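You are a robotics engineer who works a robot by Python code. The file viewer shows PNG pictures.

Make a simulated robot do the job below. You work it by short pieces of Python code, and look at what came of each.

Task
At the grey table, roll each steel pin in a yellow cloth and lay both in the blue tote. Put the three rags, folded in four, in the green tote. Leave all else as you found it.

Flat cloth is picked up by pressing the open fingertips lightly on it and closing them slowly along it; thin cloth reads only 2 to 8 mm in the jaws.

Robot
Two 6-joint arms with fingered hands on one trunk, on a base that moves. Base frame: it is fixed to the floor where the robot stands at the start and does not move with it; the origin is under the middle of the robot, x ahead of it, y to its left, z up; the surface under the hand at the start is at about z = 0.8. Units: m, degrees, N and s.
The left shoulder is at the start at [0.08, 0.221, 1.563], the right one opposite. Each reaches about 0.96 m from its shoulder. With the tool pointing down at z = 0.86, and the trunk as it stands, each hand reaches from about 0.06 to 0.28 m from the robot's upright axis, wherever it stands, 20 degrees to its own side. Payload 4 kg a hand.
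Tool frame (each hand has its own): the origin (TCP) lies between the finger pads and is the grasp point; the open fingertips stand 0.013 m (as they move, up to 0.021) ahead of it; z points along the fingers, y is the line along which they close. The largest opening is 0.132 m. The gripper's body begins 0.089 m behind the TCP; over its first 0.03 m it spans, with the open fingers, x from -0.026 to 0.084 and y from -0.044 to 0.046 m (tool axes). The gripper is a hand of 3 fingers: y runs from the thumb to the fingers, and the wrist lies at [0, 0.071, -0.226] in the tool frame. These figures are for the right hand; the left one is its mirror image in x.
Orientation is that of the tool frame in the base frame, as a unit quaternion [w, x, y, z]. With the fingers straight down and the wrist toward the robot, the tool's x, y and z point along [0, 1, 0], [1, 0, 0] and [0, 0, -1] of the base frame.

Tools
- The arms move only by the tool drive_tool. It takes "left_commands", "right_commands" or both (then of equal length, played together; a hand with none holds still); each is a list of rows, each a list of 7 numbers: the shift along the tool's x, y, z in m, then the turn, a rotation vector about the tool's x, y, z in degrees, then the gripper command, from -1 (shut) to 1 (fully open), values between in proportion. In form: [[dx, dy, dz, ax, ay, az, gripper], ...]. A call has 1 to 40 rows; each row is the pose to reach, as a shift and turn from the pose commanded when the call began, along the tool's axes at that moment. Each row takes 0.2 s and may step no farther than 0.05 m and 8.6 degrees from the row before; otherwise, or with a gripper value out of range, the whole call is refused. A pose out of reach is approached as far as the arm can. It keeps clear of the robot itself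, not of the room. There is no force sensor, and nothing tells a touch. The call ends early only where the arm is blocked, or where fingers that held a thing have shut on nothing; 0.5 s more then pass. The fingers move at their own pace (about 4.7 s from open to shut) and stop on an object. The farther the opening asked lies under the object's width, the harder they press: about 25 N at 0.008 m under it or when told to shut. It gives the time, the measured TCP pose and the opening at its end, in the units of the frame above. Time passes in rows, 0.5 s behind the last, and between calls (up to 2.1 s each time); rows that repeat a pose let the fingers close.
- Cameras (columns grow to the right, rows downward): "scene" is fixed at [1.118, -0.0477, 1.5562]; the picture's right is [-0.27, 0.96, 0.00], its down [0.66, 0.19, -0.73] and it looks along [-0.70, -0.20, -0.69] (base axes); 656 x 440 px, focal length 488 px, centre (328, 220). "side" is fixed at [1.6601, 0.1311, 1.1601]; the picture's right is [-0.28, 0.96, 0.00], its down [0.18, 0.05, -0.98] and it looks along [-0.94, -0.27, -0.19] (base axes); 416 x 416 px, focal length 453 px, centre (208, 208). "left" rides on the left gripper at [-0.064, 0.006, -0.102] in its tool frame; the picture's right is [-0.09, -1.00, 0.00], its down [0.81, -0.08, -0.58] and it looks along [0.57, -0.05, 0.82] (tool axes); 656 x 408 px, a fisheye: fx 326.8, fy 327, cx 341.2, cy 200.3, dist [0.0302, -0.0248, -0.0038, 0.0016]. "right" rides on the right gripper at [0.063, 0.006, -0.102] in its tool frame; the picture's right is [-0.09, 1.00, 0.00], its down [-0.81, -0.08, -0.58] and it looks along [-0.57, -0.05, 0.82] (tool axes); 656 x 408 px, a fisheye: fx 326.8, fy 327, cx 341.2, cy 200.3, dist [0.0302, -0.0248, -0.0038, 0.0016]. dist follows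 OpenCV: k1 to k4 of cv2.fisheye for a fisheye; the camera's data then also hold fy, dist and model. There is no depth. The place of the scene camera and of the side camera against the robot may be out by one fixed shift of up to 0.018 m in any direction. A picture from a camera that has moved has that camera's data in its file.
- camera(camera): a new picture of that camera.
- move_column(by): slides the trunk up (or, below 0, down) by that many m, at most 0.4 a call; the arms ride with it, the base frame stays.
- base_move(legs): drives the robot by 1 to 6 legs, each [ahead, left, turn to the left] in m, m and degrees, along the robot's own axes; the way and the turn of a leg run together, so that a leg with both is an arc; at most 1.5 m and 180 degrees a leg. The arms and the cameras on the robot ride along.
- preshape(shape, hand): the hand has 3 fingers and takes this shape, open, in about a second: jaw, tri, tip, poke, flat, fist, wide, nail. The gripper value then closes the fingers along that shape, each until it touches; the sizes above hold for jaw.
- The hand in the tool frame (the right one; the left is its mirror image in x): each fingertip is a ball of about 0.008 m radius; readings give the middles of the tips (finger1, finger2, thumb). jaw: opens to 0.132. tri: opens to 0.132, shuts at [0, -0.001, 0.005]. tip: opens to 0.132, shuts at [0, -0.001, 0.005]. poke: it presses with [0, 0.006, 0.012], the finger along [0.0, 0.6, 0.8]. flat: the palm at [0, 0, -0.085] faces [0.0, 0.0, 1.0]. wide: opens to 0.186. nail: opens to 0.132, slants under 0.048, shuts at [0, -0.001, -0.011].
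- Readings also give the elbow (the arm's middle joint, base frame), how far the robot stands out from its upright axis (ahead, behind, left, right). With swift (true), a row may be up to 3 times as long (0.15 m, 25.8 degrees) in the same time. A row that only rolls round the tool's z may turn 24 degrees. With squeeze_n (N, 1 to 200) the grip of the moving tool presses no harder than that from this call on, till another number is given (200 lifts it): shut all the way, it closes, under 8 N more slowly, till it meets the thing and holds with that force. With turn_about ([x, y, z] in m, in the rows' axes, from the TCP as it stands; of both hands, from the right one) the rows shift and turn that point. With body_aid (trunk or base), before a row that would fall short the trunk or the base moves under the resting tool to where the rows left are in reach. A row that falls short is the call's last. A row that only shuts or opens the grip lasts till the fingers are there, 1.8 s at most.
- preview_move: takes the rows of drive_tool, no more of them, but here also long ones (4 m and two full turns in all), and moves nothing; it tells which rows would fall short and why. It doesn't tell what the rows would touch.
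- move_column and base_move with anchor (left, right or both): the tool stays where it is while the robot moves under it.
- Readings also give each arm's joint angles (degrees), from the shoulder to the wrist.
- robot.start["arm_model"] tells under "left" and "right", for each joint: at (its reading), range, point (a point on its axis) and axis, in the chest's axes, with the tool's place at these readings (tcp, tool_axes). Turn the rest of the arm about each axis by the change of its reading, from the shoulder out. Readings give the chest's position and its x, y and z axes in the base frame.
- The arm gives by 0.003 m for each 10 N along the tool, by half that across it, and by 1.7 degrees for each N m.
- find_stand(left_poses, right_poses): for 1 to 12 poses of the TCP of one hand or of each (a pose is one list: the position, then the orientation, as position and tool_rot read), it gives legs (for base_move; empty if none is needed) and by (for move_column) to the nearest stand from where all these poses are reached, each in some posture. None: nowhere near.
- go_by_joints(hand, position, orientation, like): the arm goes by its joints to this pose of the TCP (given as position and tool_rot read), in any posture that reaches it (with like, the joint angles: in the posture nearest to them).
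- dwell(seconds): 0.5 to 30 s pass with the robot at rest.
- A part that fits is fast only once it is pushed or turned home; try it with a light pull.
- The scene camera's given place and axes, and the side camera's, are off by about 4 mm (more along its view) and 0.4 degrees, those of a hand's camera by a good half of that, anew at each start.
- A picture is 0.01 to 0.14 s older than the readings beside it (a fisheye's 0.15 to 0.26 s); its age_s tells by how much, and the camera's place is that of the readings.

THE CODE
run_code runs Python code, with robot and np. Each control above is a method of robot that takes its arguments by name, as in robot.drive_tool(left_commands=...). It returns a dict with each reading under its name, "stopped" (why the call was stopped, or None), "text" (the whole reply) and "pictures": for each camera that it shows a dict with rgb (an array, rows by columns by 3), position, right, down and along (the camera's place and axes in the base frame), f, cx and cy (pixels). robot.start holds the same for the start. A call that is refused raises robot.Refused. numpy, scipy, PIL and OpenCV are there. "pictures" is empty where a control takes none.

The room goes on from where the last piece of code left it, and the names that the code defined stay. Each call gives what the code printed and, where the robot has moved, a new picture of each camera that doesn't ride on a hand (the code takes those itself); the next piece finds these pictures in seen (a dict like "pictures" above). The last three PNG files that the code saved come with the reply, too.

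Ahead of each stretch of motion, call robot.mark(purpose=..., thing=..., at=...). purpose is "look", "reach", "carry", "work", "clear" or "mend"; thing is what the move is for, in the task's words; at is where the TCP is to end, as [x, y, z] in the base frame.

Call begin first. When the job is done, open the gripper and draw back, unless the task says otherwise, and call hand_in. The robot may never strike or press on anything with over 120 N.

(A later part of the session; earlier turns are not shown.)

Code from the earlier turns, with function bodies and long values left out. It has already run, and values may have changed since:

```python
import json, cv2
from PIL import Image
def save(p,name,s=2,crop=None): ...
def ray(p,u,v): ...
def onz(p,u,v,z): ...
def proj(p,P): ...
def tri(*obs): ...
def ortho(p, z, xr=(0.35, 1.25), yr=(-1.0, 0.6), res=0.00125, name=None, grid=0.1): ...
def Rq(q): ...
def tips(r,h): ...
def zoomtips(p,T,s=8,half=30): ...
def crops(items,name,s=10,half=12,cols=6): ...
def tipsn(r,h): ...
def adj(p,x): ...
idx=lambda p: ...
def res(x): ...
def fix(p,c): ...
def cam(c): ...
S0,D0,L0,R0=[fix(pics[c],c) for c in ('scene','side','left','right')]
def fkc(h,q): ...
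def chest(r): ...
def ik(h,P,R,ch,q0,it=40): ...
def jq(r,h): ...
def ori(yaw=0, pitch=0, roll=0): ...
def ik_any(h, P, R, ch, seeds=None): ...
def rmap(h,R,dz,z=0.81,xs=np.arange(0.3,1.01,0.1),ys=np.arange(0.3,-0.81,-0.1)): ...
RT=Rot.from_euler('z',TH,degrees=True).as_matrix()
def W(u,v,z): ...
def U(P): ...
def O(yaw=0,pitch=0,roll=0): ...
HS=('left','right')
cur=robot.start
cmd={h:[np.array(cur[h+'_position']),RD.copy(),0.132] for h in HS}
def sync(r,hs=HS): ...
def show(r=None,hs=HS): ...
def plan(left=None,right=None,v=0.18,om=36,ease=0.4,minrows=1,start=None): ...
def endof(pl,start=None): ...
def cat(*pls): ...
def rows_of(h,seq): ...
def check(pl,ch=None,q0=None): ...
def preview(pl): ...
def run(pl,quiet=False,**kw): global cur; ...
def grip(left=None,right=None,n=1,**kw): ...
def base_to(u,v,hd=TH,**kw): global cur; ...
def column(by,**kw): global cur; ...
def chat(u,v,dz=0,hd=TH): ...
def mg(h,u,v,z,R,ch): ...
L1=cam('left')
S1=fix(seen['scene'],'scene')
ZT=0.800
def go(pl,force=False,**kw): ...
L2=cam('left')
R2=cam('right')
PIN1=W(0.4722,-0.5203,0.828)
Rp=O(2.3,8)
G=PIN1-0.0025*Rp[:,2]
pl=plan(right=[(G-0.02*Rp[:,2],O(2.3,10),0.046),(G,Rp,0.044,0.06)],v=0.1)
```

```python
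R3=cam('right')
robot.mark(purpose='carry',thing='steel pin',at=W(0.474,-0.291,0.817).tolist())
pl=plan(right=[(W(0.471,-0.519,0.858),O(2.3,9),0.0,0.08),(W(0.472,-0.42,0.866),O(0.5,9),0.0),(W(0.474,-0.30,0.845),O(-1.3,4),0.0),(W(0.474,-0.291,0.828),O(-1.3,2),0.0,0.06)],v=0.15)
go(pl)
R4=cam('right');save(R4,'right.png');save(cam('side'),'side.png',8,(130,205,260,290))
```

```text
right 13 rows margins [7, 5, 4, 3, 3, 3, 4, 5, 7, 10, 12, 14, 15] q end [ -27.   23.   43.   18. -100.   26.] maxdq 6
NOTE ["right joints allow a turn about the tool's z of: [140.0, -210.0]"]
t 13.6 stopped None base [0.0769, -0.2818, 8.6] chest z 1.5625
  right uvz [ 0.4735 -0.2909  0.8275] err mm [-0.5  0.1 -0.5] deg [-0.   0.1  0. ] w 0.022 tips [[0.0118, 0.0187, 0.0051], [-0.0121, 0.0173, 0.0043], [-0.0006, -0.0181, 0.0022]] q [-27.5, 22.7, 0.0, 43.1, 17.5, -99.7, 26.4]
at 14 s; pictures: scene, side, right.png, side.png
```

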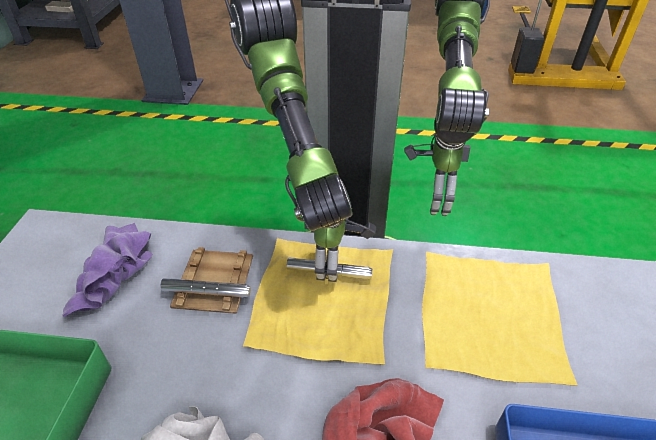

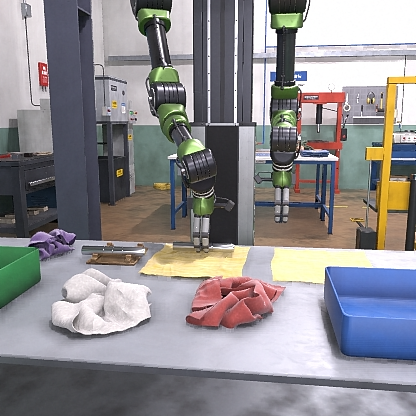

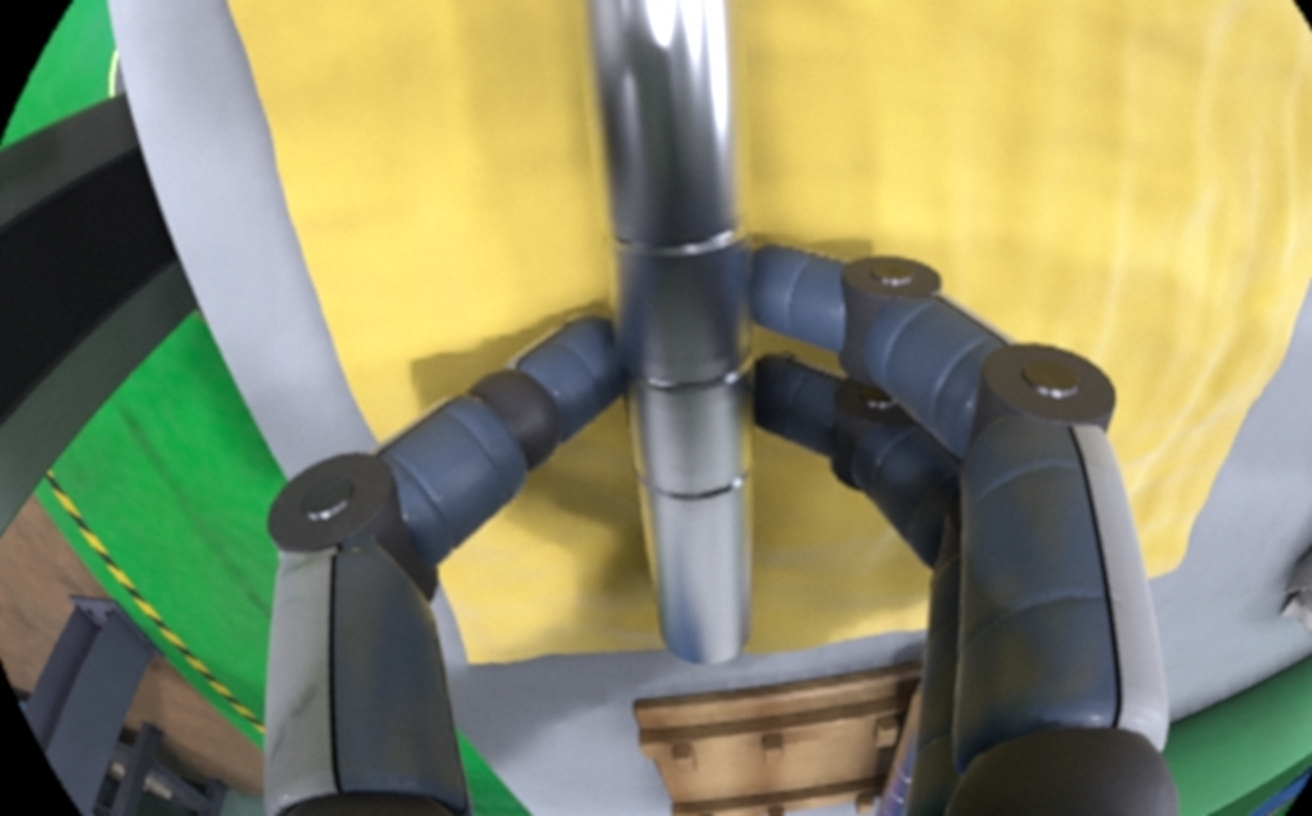

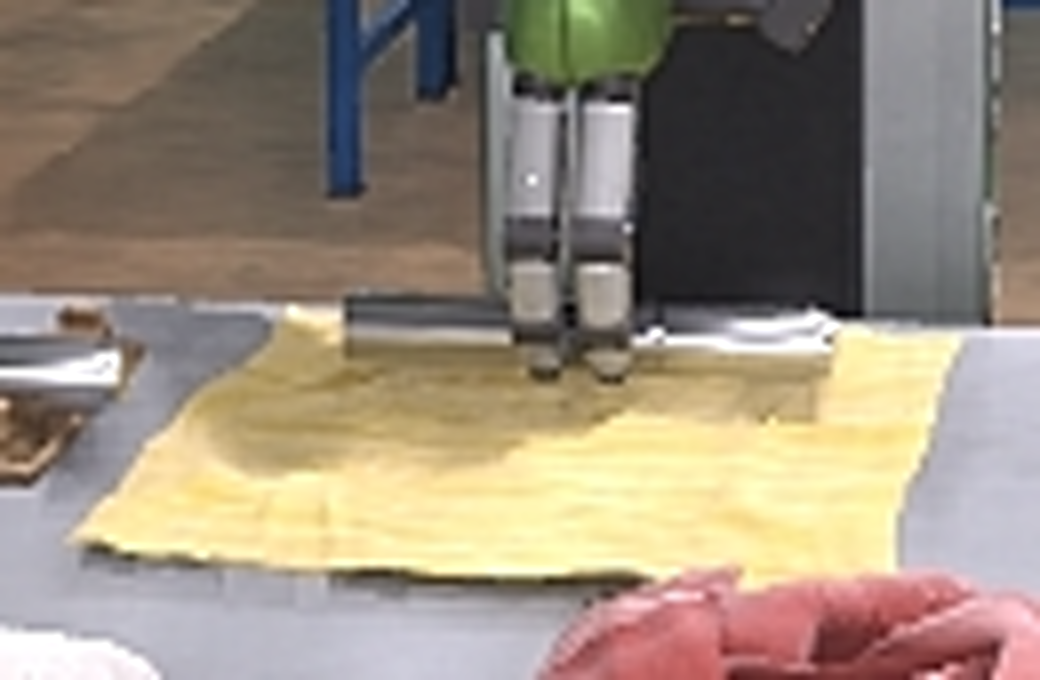

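```python
go(plan(right=[(W(0.474,-0.291,0.816),O(-1.3,1),0.0)],v=0.03))
R5=cam('right');save(R5,'right.png');save(cam('side'),'side.png',8,(130,205,260,290))
```

```text
right 5 rows margins [15, 15, 17, 18, 18] q end [-27.  26.  36.  18. -96.  25.] maxdq 3
NOTE ["right joints allow a turn about the tool's z of: [140.0, -210.0]"]
t 15.1 stopped None base [0.0769, -0.2818, 8.6] chest z 1.5625
  right uvz [ 0.4735 -0.2909  0.8158] err mm [-0.5  0.1 -0.2] deg [-0.1 -0.5 -0.1] w 0.022 tips [[0.0118, 0.0187, 0.0051], [-0.0121, 0.0173, 0.0043], [-0.0006, -0.0181, 0.0022]] q [-27.4, 25.5, 0.0, 36.1, 17.5, -96.2, 25.2]
at 15 s; pictures: scene, side, right.png, side.png
```

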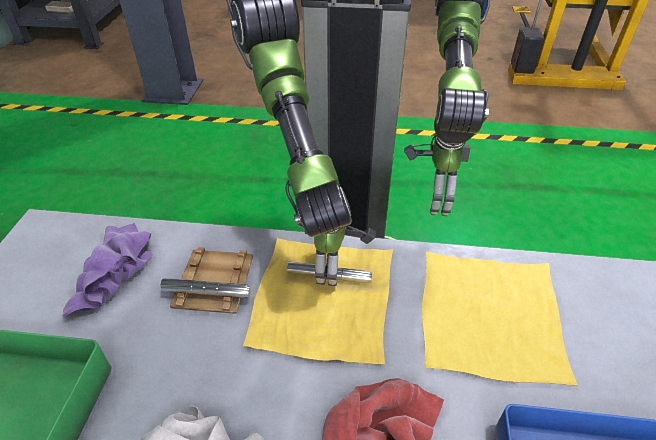

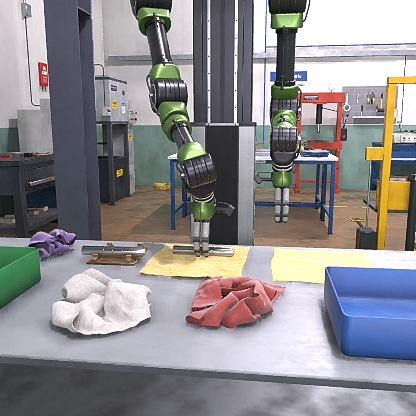

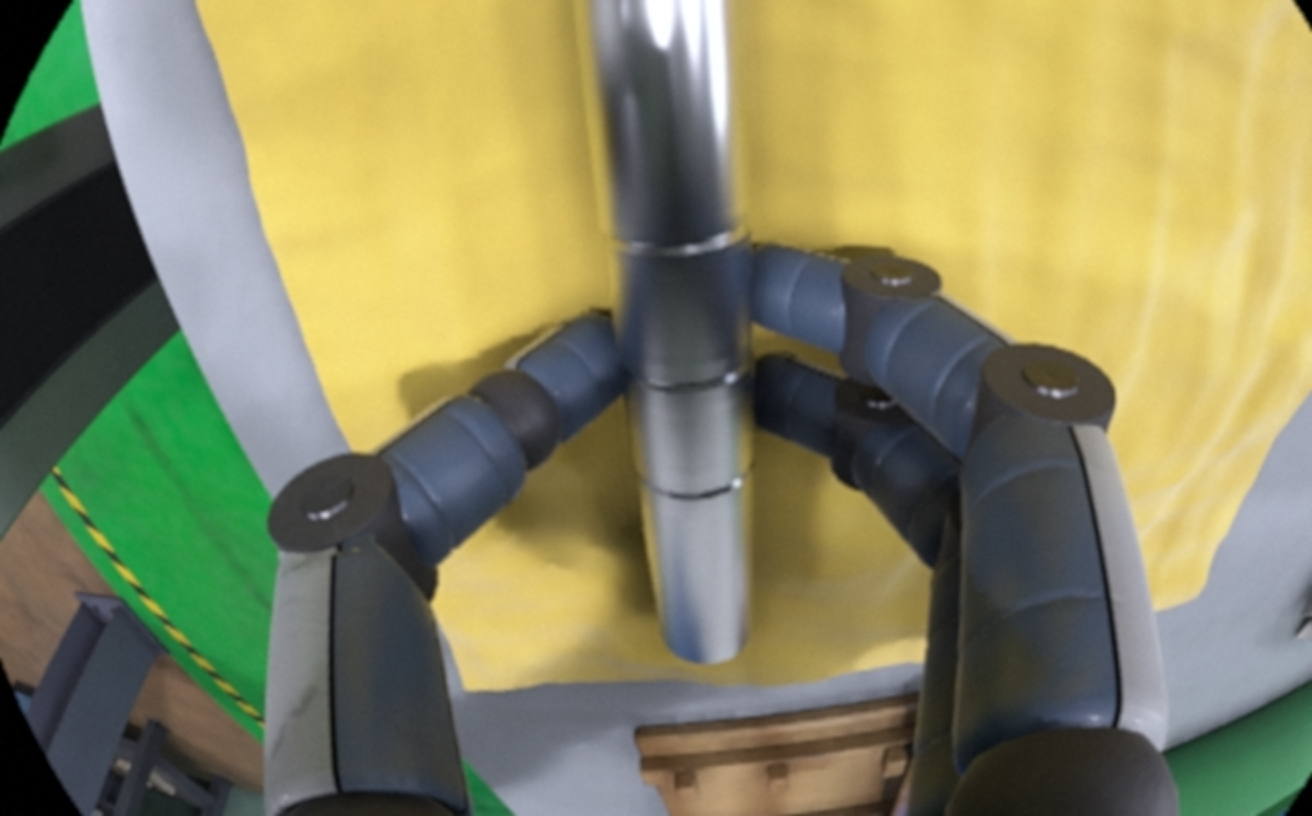

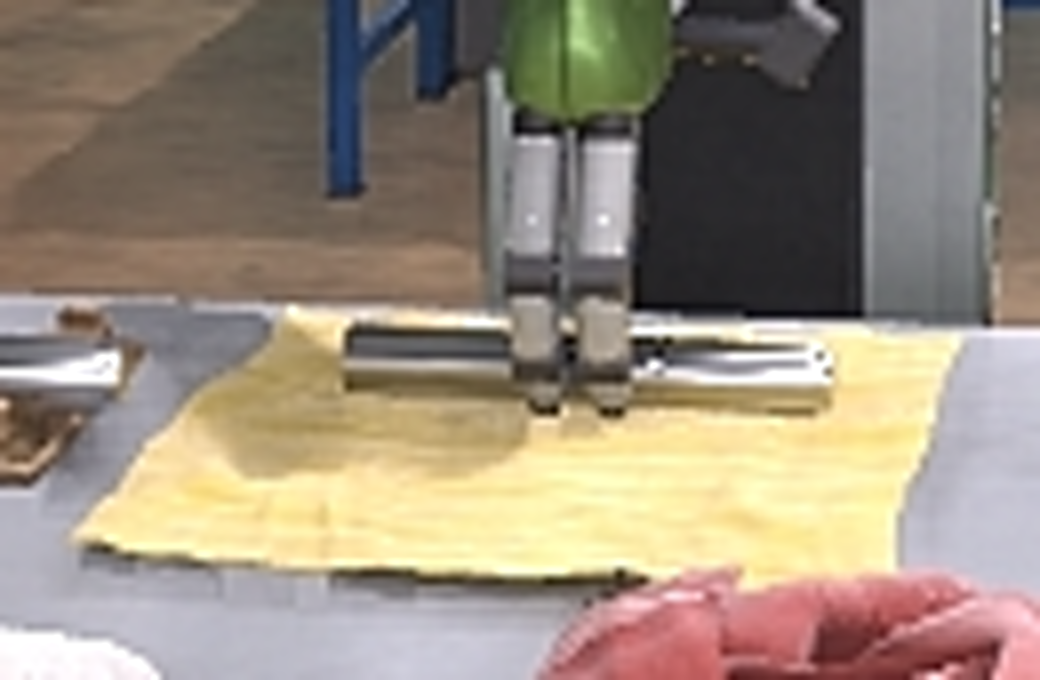

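```python
def intool(p,r,h,u,v,xp):
    R=Rq(r[h+'_tool_rot']);P=np.array(r[h+'_position']);o=R.T@(p['position']-P);d=R.T@ray(p,u,v);return (o+d*(xp-o[0])/d[0]).round(4)
print('DIP',intool(R5,cur,'right',446.5,138.5,0.022),'PIP',intool(R5,cur,'right',524,190.5,0.0235),'tPIP',intool(R5,cur,'right',165,251.5,0.012),'tDIP',intool(R5,cur,'right',259,207,0.0))
def orthoU(p,z,ur=(0.33,0.75),vr=(-0.6,0.2),res=0.0007,name=None,grid=0.05):
    us=np.arange(ur[1],ur[0],-res);vs=np.arange(vr[1],vr[0],-res)
    X,Y=np.meshgrid(us,vs,indexing='ij')
    uv=proj(p,np.stack([X,Y,np.full_like(X,z)],-1)@RT.T).astype(np.float32)-0.5
    im=cv2.remap(np.ascontiguousarray(p['rgb']),uv[...,0],uv[...,1],cv2.INTER_CUBIC)
    ov=im.copy()
    for x_ in np.arange(np.ceil(ur[0]/grid)*grid,ur[1],grid):
        r=int(round((ur[1]-x_)/res));cv2.line(ov,(0,r),(im.shape[1],r),(0,0,0),1)
        for t_ in (im,ov): cv2.putText(t_,'%.2f'%x_,(2,r-2),0,0.45,(255,0,255),1)
    for y_ in np.arange(np.ceil(vr[0]/grid)*grid,vr[1],grid):
        c=int(round((vr[1]-y_)/res));cv2.line(ov,(c,0),(c,im.shape[0]),(0,0,0),1)
        for t_ in (im,ov): cv2.putText(t_,'%.2f'%y_,(c+2,12),0,0.45,(255,0,255),1)
    im=cv2.addWeighted(im,0.75,ov,0.25,0)
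    if name: Image.fromarray(im).save(name)
    return im
a=orthoU(L1,0.802,(0.33,0.70),(-0.5,0.2),0.0006);b=orthoU(S1,0.802,(0.33,0.70),(-0.5,0.2),0.0006)
Image.fromarray(np.vstack([a,b])).save('o.png')
orthoU(R5,0.802,(0.33,0.70),(-0.5,-0.15),0.0005,'o2.png');
```

```text
DIP [ 0.022   0.0352 -0.0135] PIP [ 0.0235  0.0451 -0.0456] tPIP [ 0.012  -0.045  -0.0454] tDIP [ 0.     -0.0279 -0.0109]
at 15 s; pictures: o.png, o2.png
```

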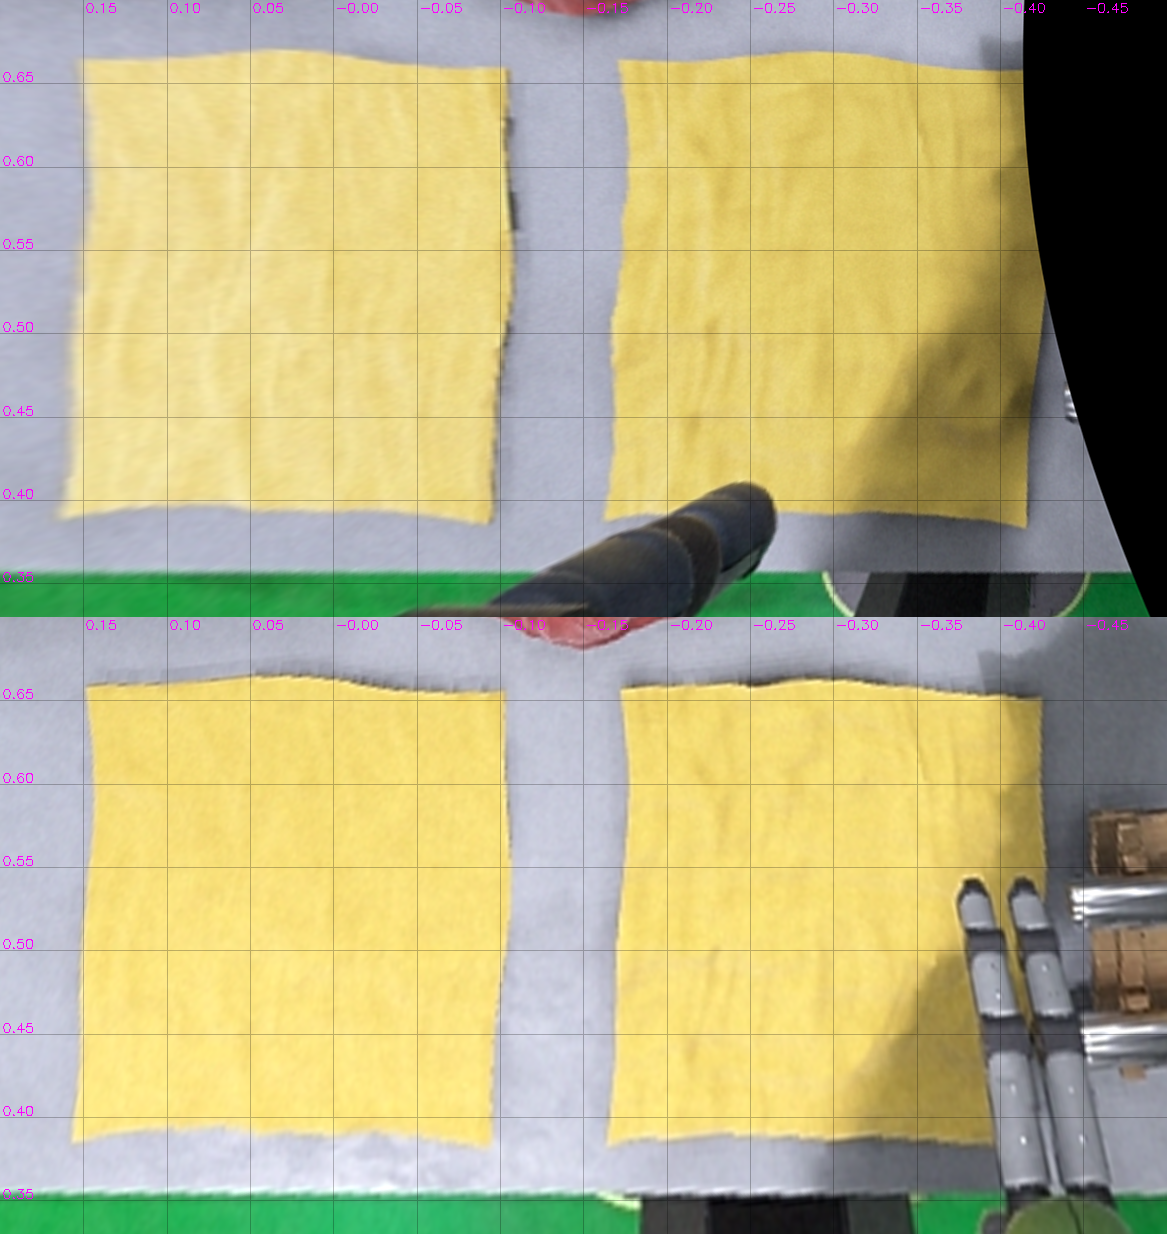

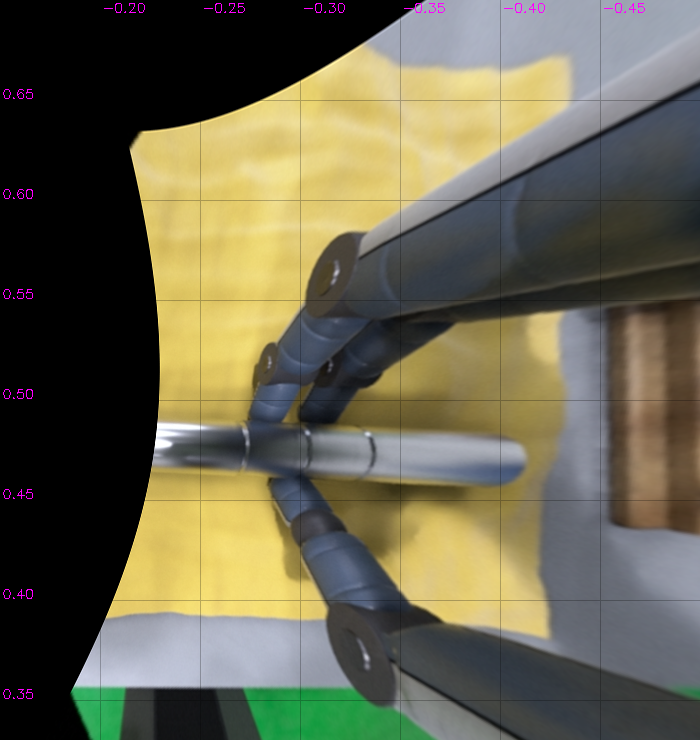

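```python
P=W(0.474,-0.291,0.815)
go({'right':[(P,O(-1.3,1),0.0),(P,O(-1.3,1),0.036)]},quiet=True)
robot.mark(purpose='reach',thing='yellow cloth',at=W(0.411,-0.395,0.814).tolist())
pl=plan(right=[(W(0.474,-0.292,0.848),O(-1,2),0.038,0.08),(W(0.44,-0.35,0.853),O(0,5),0.03),(W(0.410,-0.395,0.83),O(0,0),0.028,0.1)],
        left=[(W(0.34,-0.09,0.872),O(0,10),0.028),(W(0.385,-0.135,0.853),O(0,5),0.028),(W(0.414,-0.187,0.83),O(0,0),0.028,0.1)],v=0.14)
go(pl)
L6=cam('left');R6=cam('right');save(L6,'left.png');save(R6,'right.png')
```

```text
right 2 rows margins [18, 18] q end [-27.  26.  35.  18. -96.  25.] maxdq 1
NOTE ["right joints allow a turn about the tool's z of: [140.0, -210.0]"]
left 10 rows margins [5, 4, 3, 1, 1, 1, 1, 2, 3, 3] q end [ -18.    5.   68.   12. -111.   18.] maxdq 6
right 10 rows margins [17, 13, 10, 8, 5, 4, 3, 3, 3, 3] q end [ -17.    5.   68.   12. -111.   18.] maxdq 9
NOTE ["left joints allow a turn about the tool's z of: [190.0, -150.0]", "right joints allow a turn about the tool's z of: [150.0, -190.0]"]
t 18.9 stopped None base [0.0769, -0.2818, 8.6] chest z 1.5626
  left uvz [ 0.4145 -0.1872  0.8311] err mm [ 0.5 -0.2  1.1] deg [ 0.1 -0.1 -0. ] w 0.027 tips [[-0.0122, 0.0219, 0.0048], [0.0119, 0.021, 0.005], [0.0002, -0.0228, 0.004]] q [-17.5, 5.2, 0.0, 68.0, 11.8, -111.3, 18.0]
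  right uvz [ 0.4101 -0.3957  0.83  ] err mm [ 0.1 -0.7  0. ] deg [-0.3  0.  -0. ] w 0.0274 tips [[0.0125, 0.0221, 0.0047], [-0.0121, 0.0227, 0.0052], [-0.0007, -0.0227, 0.0039]] q [-17.9, 4.7, 0.0, 68.4, 11.9, -111.3, 18.4]
at 19 s; pictures: scene, side, left.png, right.png
```

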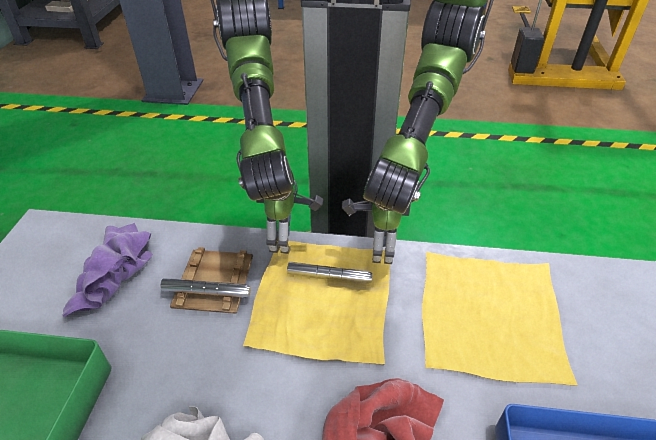

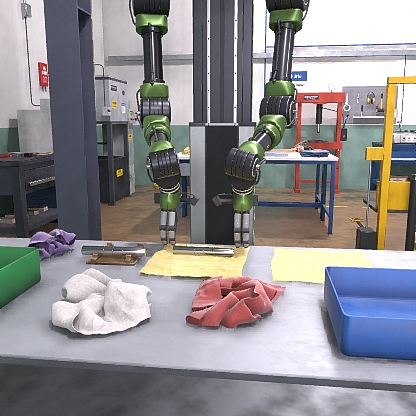

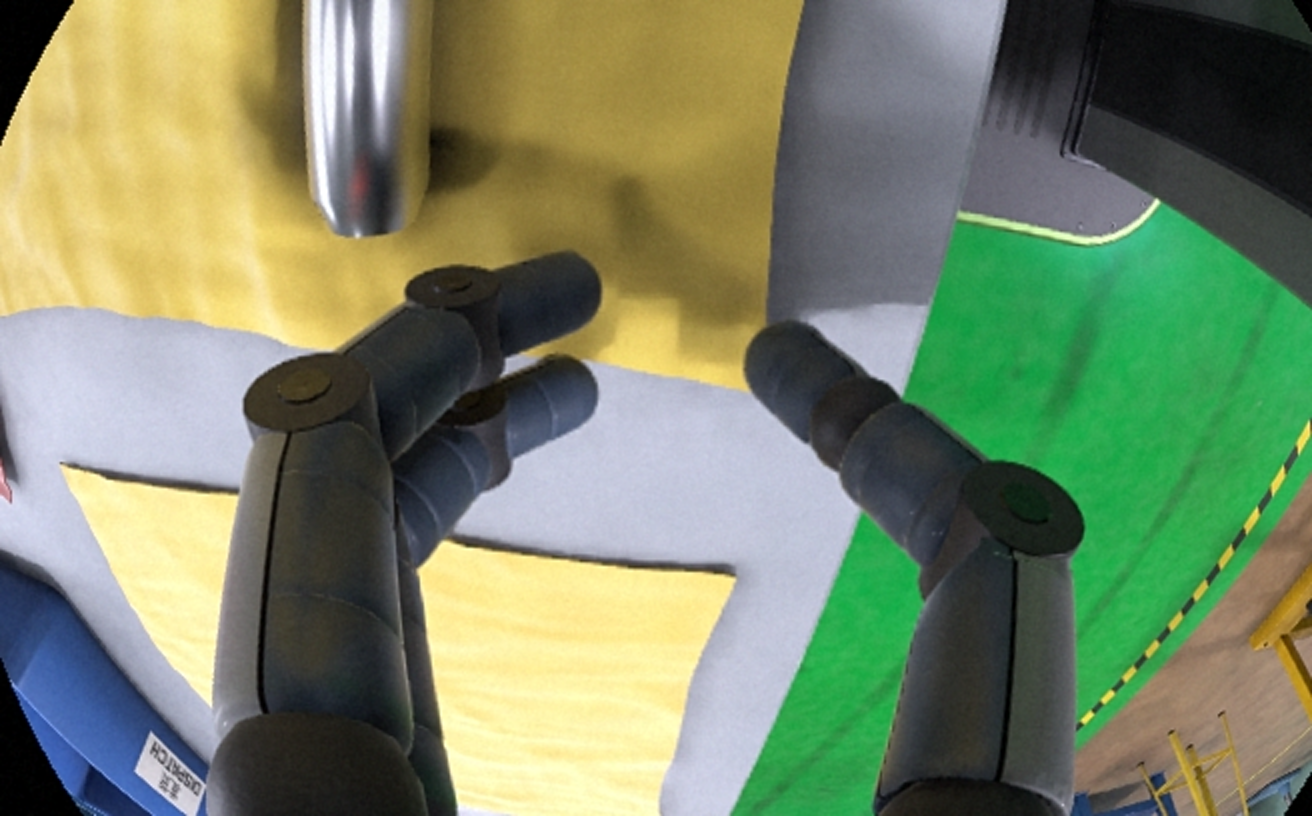

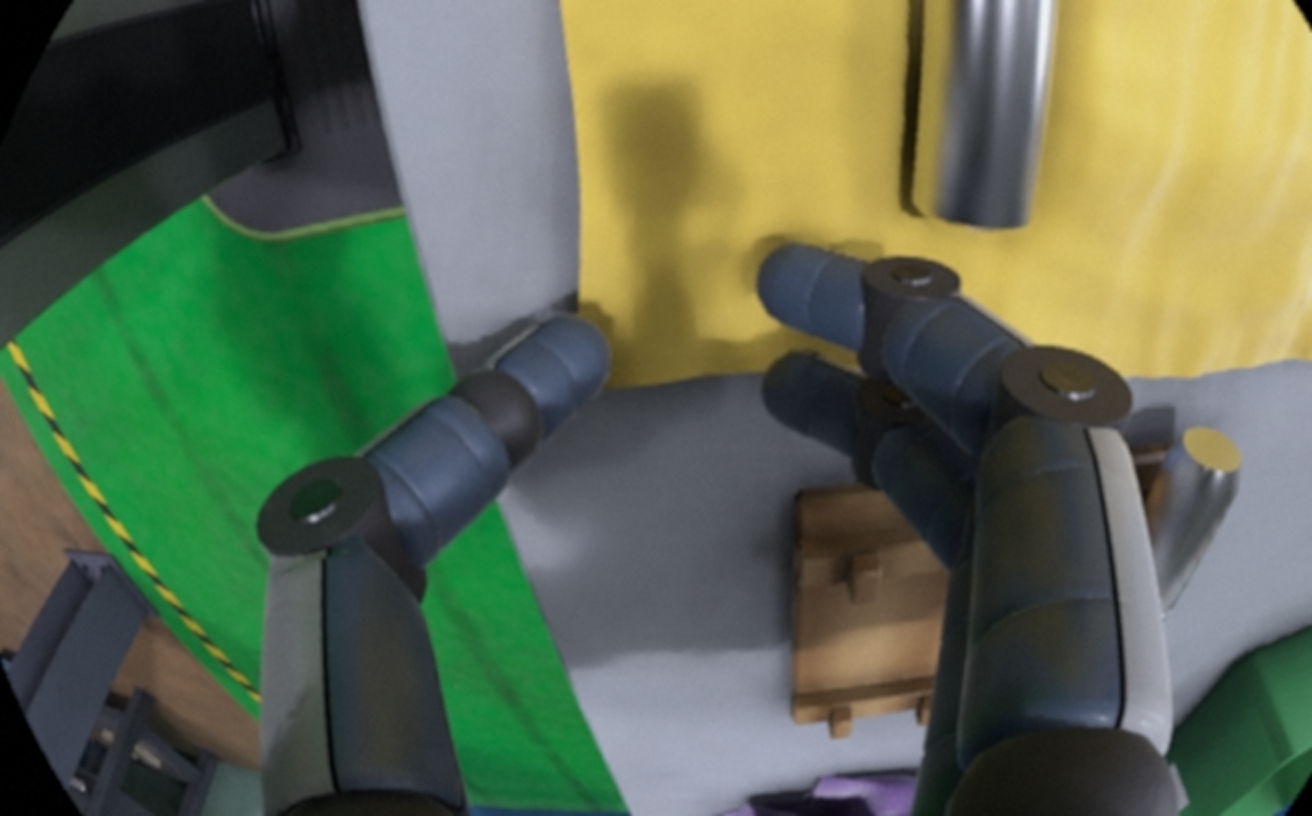

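```python
print(U(onz(L6,384,145,0.803)),U(onz(R6,290,140,0.803)),'pin ends',U(onz(L6,181,117,0.827)),U(onz(R6,493,113,0.827)))
go(plan(right=[(W(0.410,-0.395,0.813),O(0,0),0.028)],left=[(W(0.4145,-0.187,0.813),O(0,0),0.028)],v=0.035))
L7=cam('left');R7=cam('right');save(L7,'left.png');save(R7,'right.png')
```

```text
[ 0.39415267 -0.19264645  0.803     ] [ 0.38966776 -0.38831594  0.803     ] pin ends [ 0.47339356 -0.20964778  0.827     ] [ 0.46786651 -0.37217905  0.827     ]
left 5 rows margins [3, 4, 5, 6, 7] q end [ -18.    7.   63.   12. -108.   17.] maxdq 2
right 5 rows margins [3, 4, 5, 6, 6] q end [ -18.    6.   64.   12. -108.   17.] maxdq 2
NOTE ["left joints allow a turn about the tool's z of: [190.0, -150.0]", "right joints allow a turn about the tool's z of: [150.0, -190.0]"]
t 20.4 stopped None base [0.0769, -0.2818, 8.6] chest z 1.5627
  left uvz [ 0.4154 -0.187   0.8156] err mm [ 0.9 -0.   2.6] deg [ 0.1 -0.2 -0. ] w 0.0281 tips [[-0.0122, 0.0219, 0.0048], [0.0119, 0.021, 0.005], [0.0002, -0.0228, 0.004]] q [-17.4, 6.6, 0.0, 63.4, 11.5, -108.1, 17.2]
  right uvz [ 0.41   -0.3954  0.8147] err mm [ 0.  -0.4  1.7] deg [-0.3 -0.1  0.1] w 0.0277 tips [[0.0125, 0.0221, 0.0047], [-0.0121, 0.0227, 0.0052], [-0.0007, -0.0227, 0.0039]] q [-17.9, 6.1, 0.0, 63.9, 11.6, -108.1, 17.7]
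at 20 s; pictures: scene, side, left.png, right.png
```

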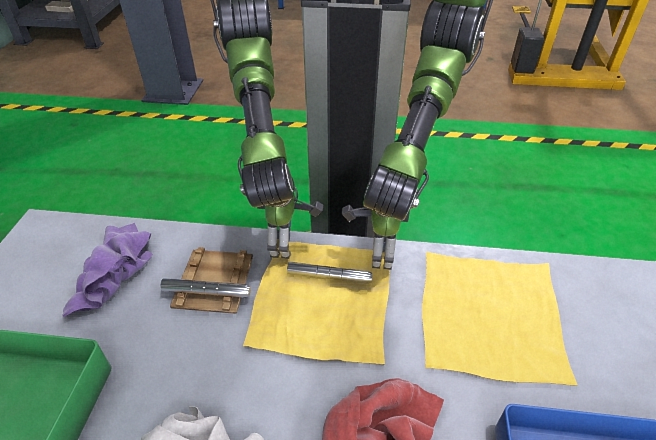

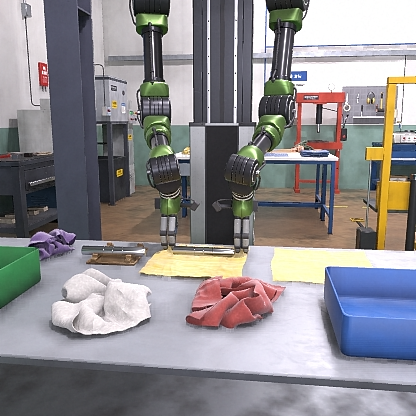

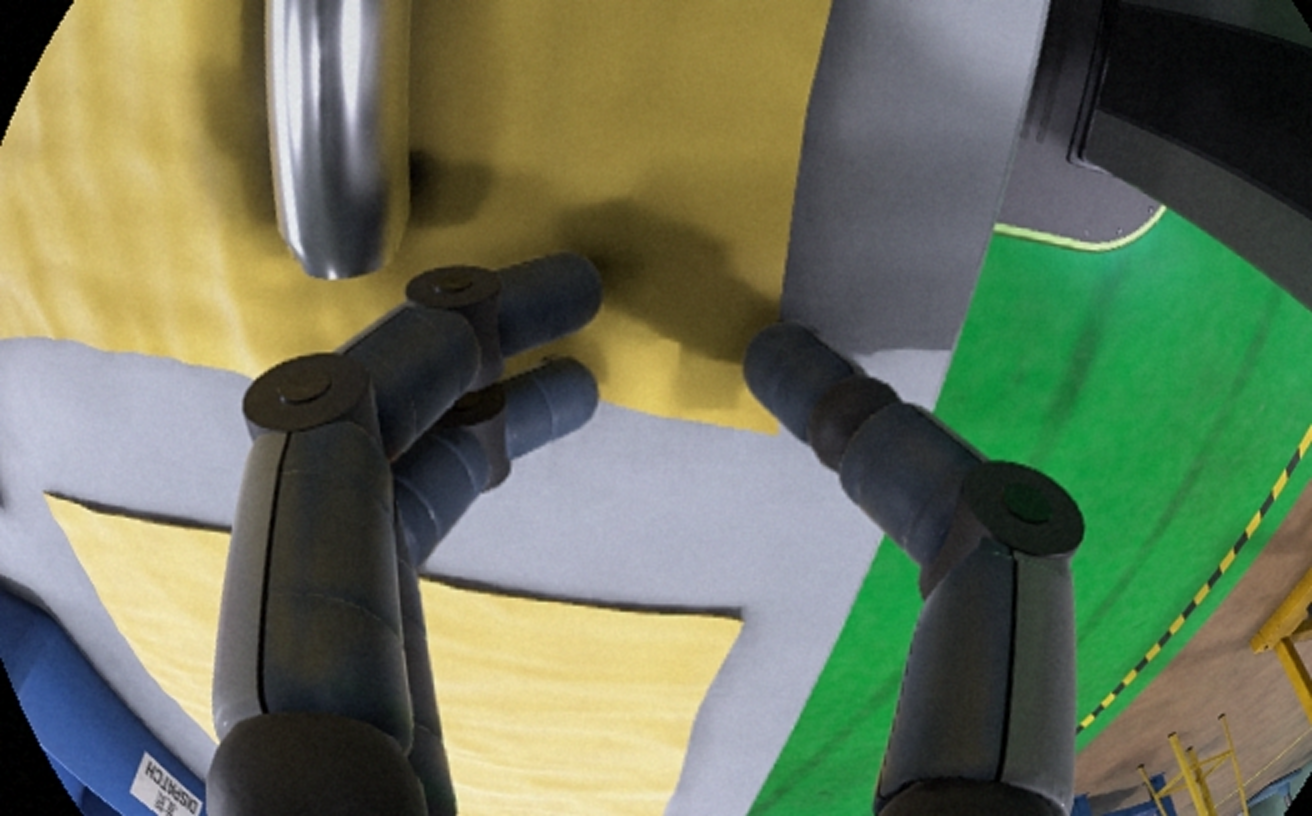

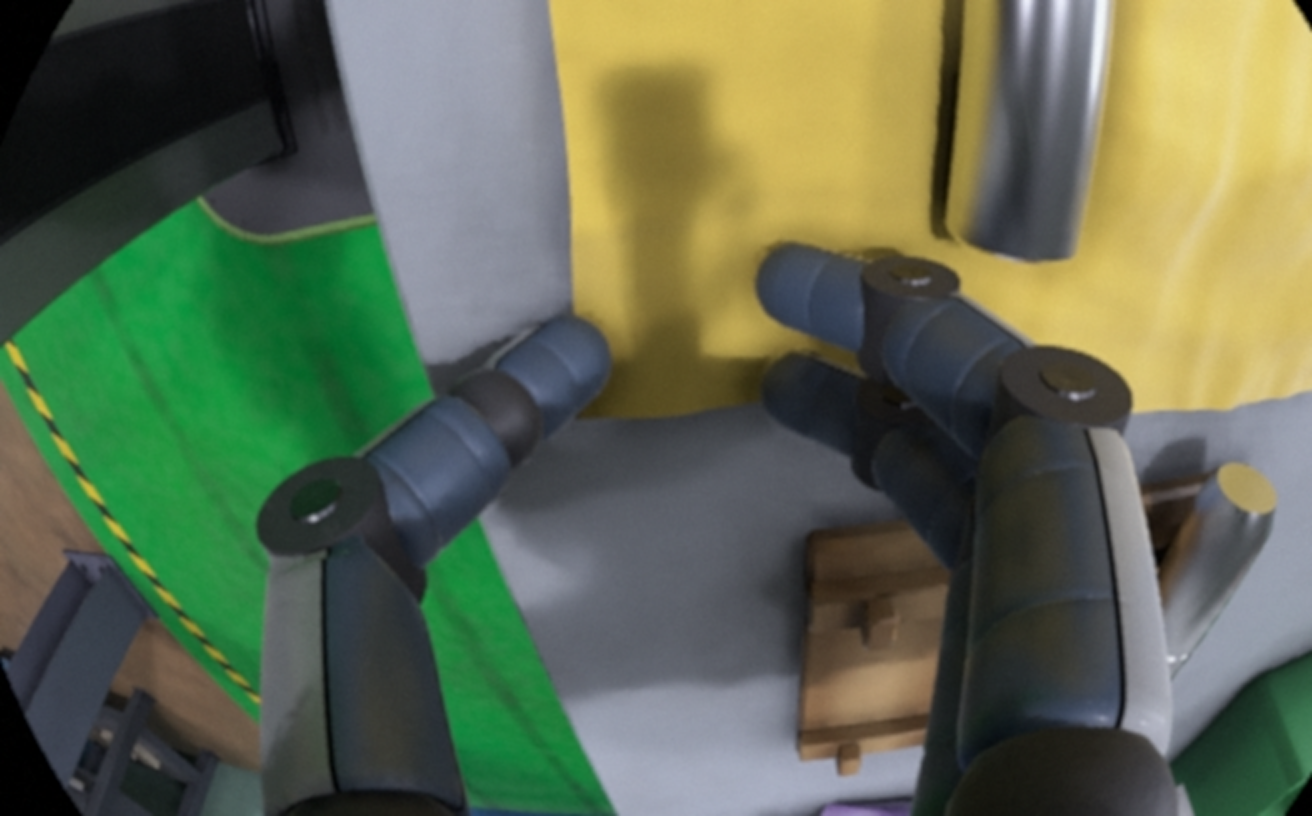

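```python
robot.mark(purpose='work',thing='yellow cloth: pinch the near edge and lay it over the pin',at=W(0.515,-0.395,0.824).tolist())
def pinch_rows(h,d,n=5,extra=2):
    P,R,w=cmd[h];return [(P+d*min(1,(i+1)/n),R,0.0) for i in range(n+extra)]
run({h:pinch_rows(h,W(0.009,0,0)) for h in HS},squeeze_n=20)
L8=cam('left');R8=cam('right');save(L8,'left.png');save(R8,'right.png')
```

```text
NOTE ["left joints allow a turn about the tool's z of: [190.0, -150.0]", "right joints allow a turn about the tool's z of: [150.0, -190.0]"]
t 22.5 stopped None base [0.0769, -0.2819, 8.6] chest z 1.5625
  left uvz [ 0.4251 -0.1876  0.816 ] err mm [ 1.6 -0.6  3. ] deg [-0.1 -0.2 -0. ] w 0.0 tips [[-0.0118, 0.0071, 0.006], [0.0124, 0.0085, 0.0046], [0.0004, -0.0065, 0.0039]] q [-17.0, 8.2, 0.0, 61.5, 11.4, -107.8, 16.7]
  right uvz [ 0.4197 -0.3945  0.8159] err mm [0.7 0.5 2.9] deg [-0.3  0.   0.1] w 0.0 tips [[0.0124, 0.0059, 0.0067], [-0.0125, 0.0067, 0.0071], [0.0003, -0.0067, 0.0055]] q [-17.6, 7.6, 0.0, 62.2, 11.5, -108.1, 17.3]
at 23 s; pictures: scene, side, left.png, right.png
```

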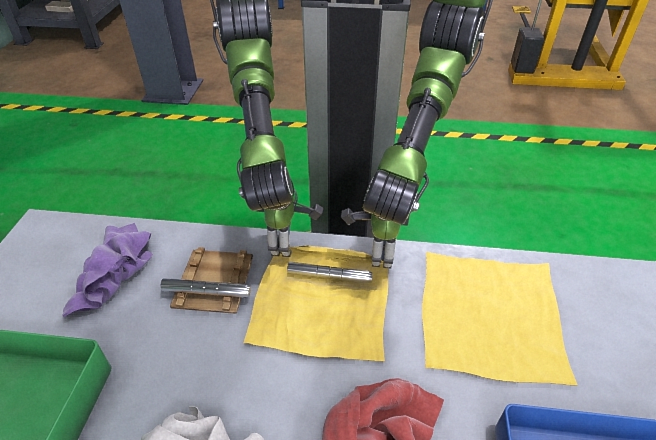

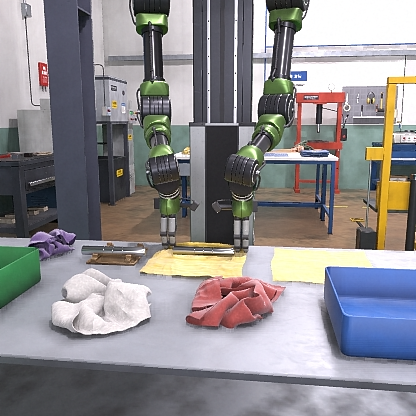

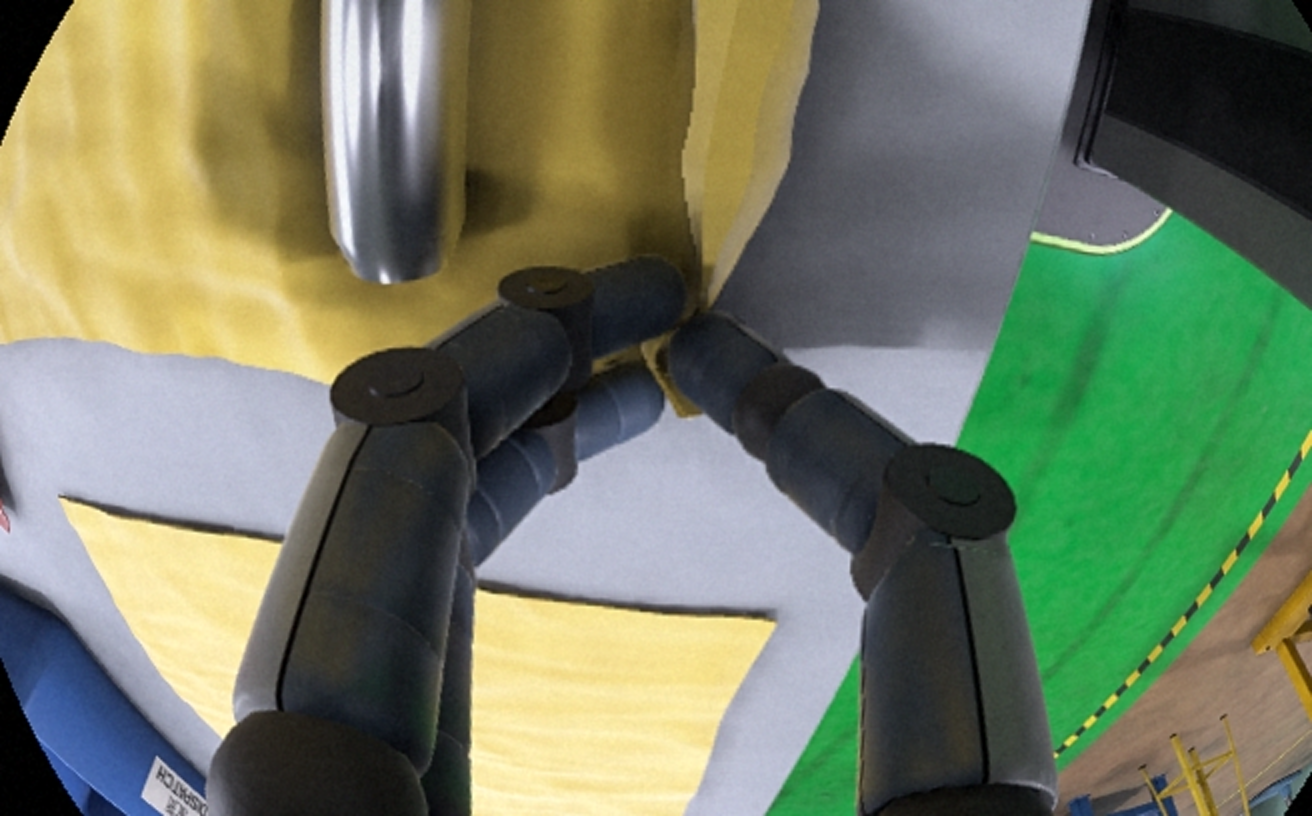

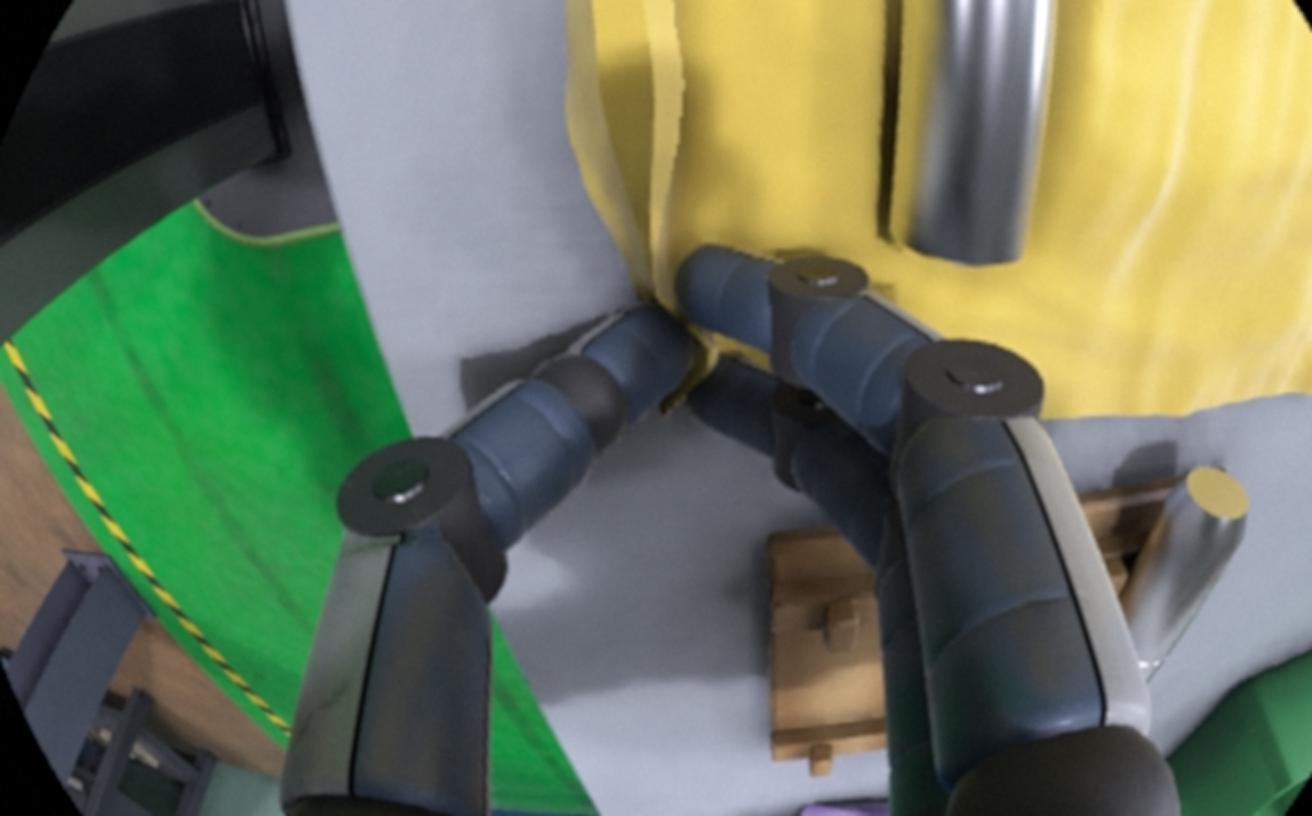

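```python
arc=[(0.425,0.834,2),(0.448,0.849,4),(0.480,0.851,3),(0.505,0.840,0),(0.515,0.824,0)]
pl=plan(right=[(W(u,-0.395,z),O(0,p),0.0) for u,z,p in arc],left=[(W(u+0.004,-0.187,z),O(0,p),0.0) for u,z,p in arc],v=0.06)
go(pl)
L9=cam('left');R9=cam('right');save(L9,'left.png');save(R9,'right.png');save(cam('scene'),'sc.png',6,(235,215,415,375))
```

```text
left 13 rows margins [6, 5, 4, 3, 3, 3, 3, 4, 5, 7, 10, 13, 14] q end [ -14.   28.   33.    9. -100.   12.] maxdq 7
right 13 rows margins [6, 5, 4, 3, 3, 3, 3, 4, 4, 6, 9, 12, 13] q end [ -14.   27.   35.    9. -101.   12.] maxdq 7
NOTE ["left joints allow a turn about the tool's z of: [190.0, -160.0]", "right joints allow a turn about the tool's z of: [160.0, -190.0]"]
t 25.6 stopped None base [0.0769, -0.2818, 8.6] chest z 1.5626
  left uvz [ 0.5202 -0.1871  0.8246] err mm [ 1.2 -0.1  0.6] deg [-0.  -0.2 -0. ] w 0.0 tips [[-0.0118, 0.0071, 0.006], [0.0124, 0.0085, 0.0046], [-0.0009, -0.005, 0.0043]] q [-13.7, 27.1, 0.0, 34.9, 8.9, -100.8, 12.3]
  right uvz [ 0.5152 -0.3951  0.8244] err mm [ 0.2 -0.1  0.4] deg [-0.2  0.1 -0. ] w 0.0 tips [[0.0124, 0.0059, 0.0067], [-0.0125, 0.0067, 0.0071], [0.0003, -0.0067, 0.0055]] q [-14.2, 26.2, 0.0, 36.3, 9.0, -101.5, 12.9]
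at 26 s; pictures: scene, side, left.png, right.png, sc.png
```

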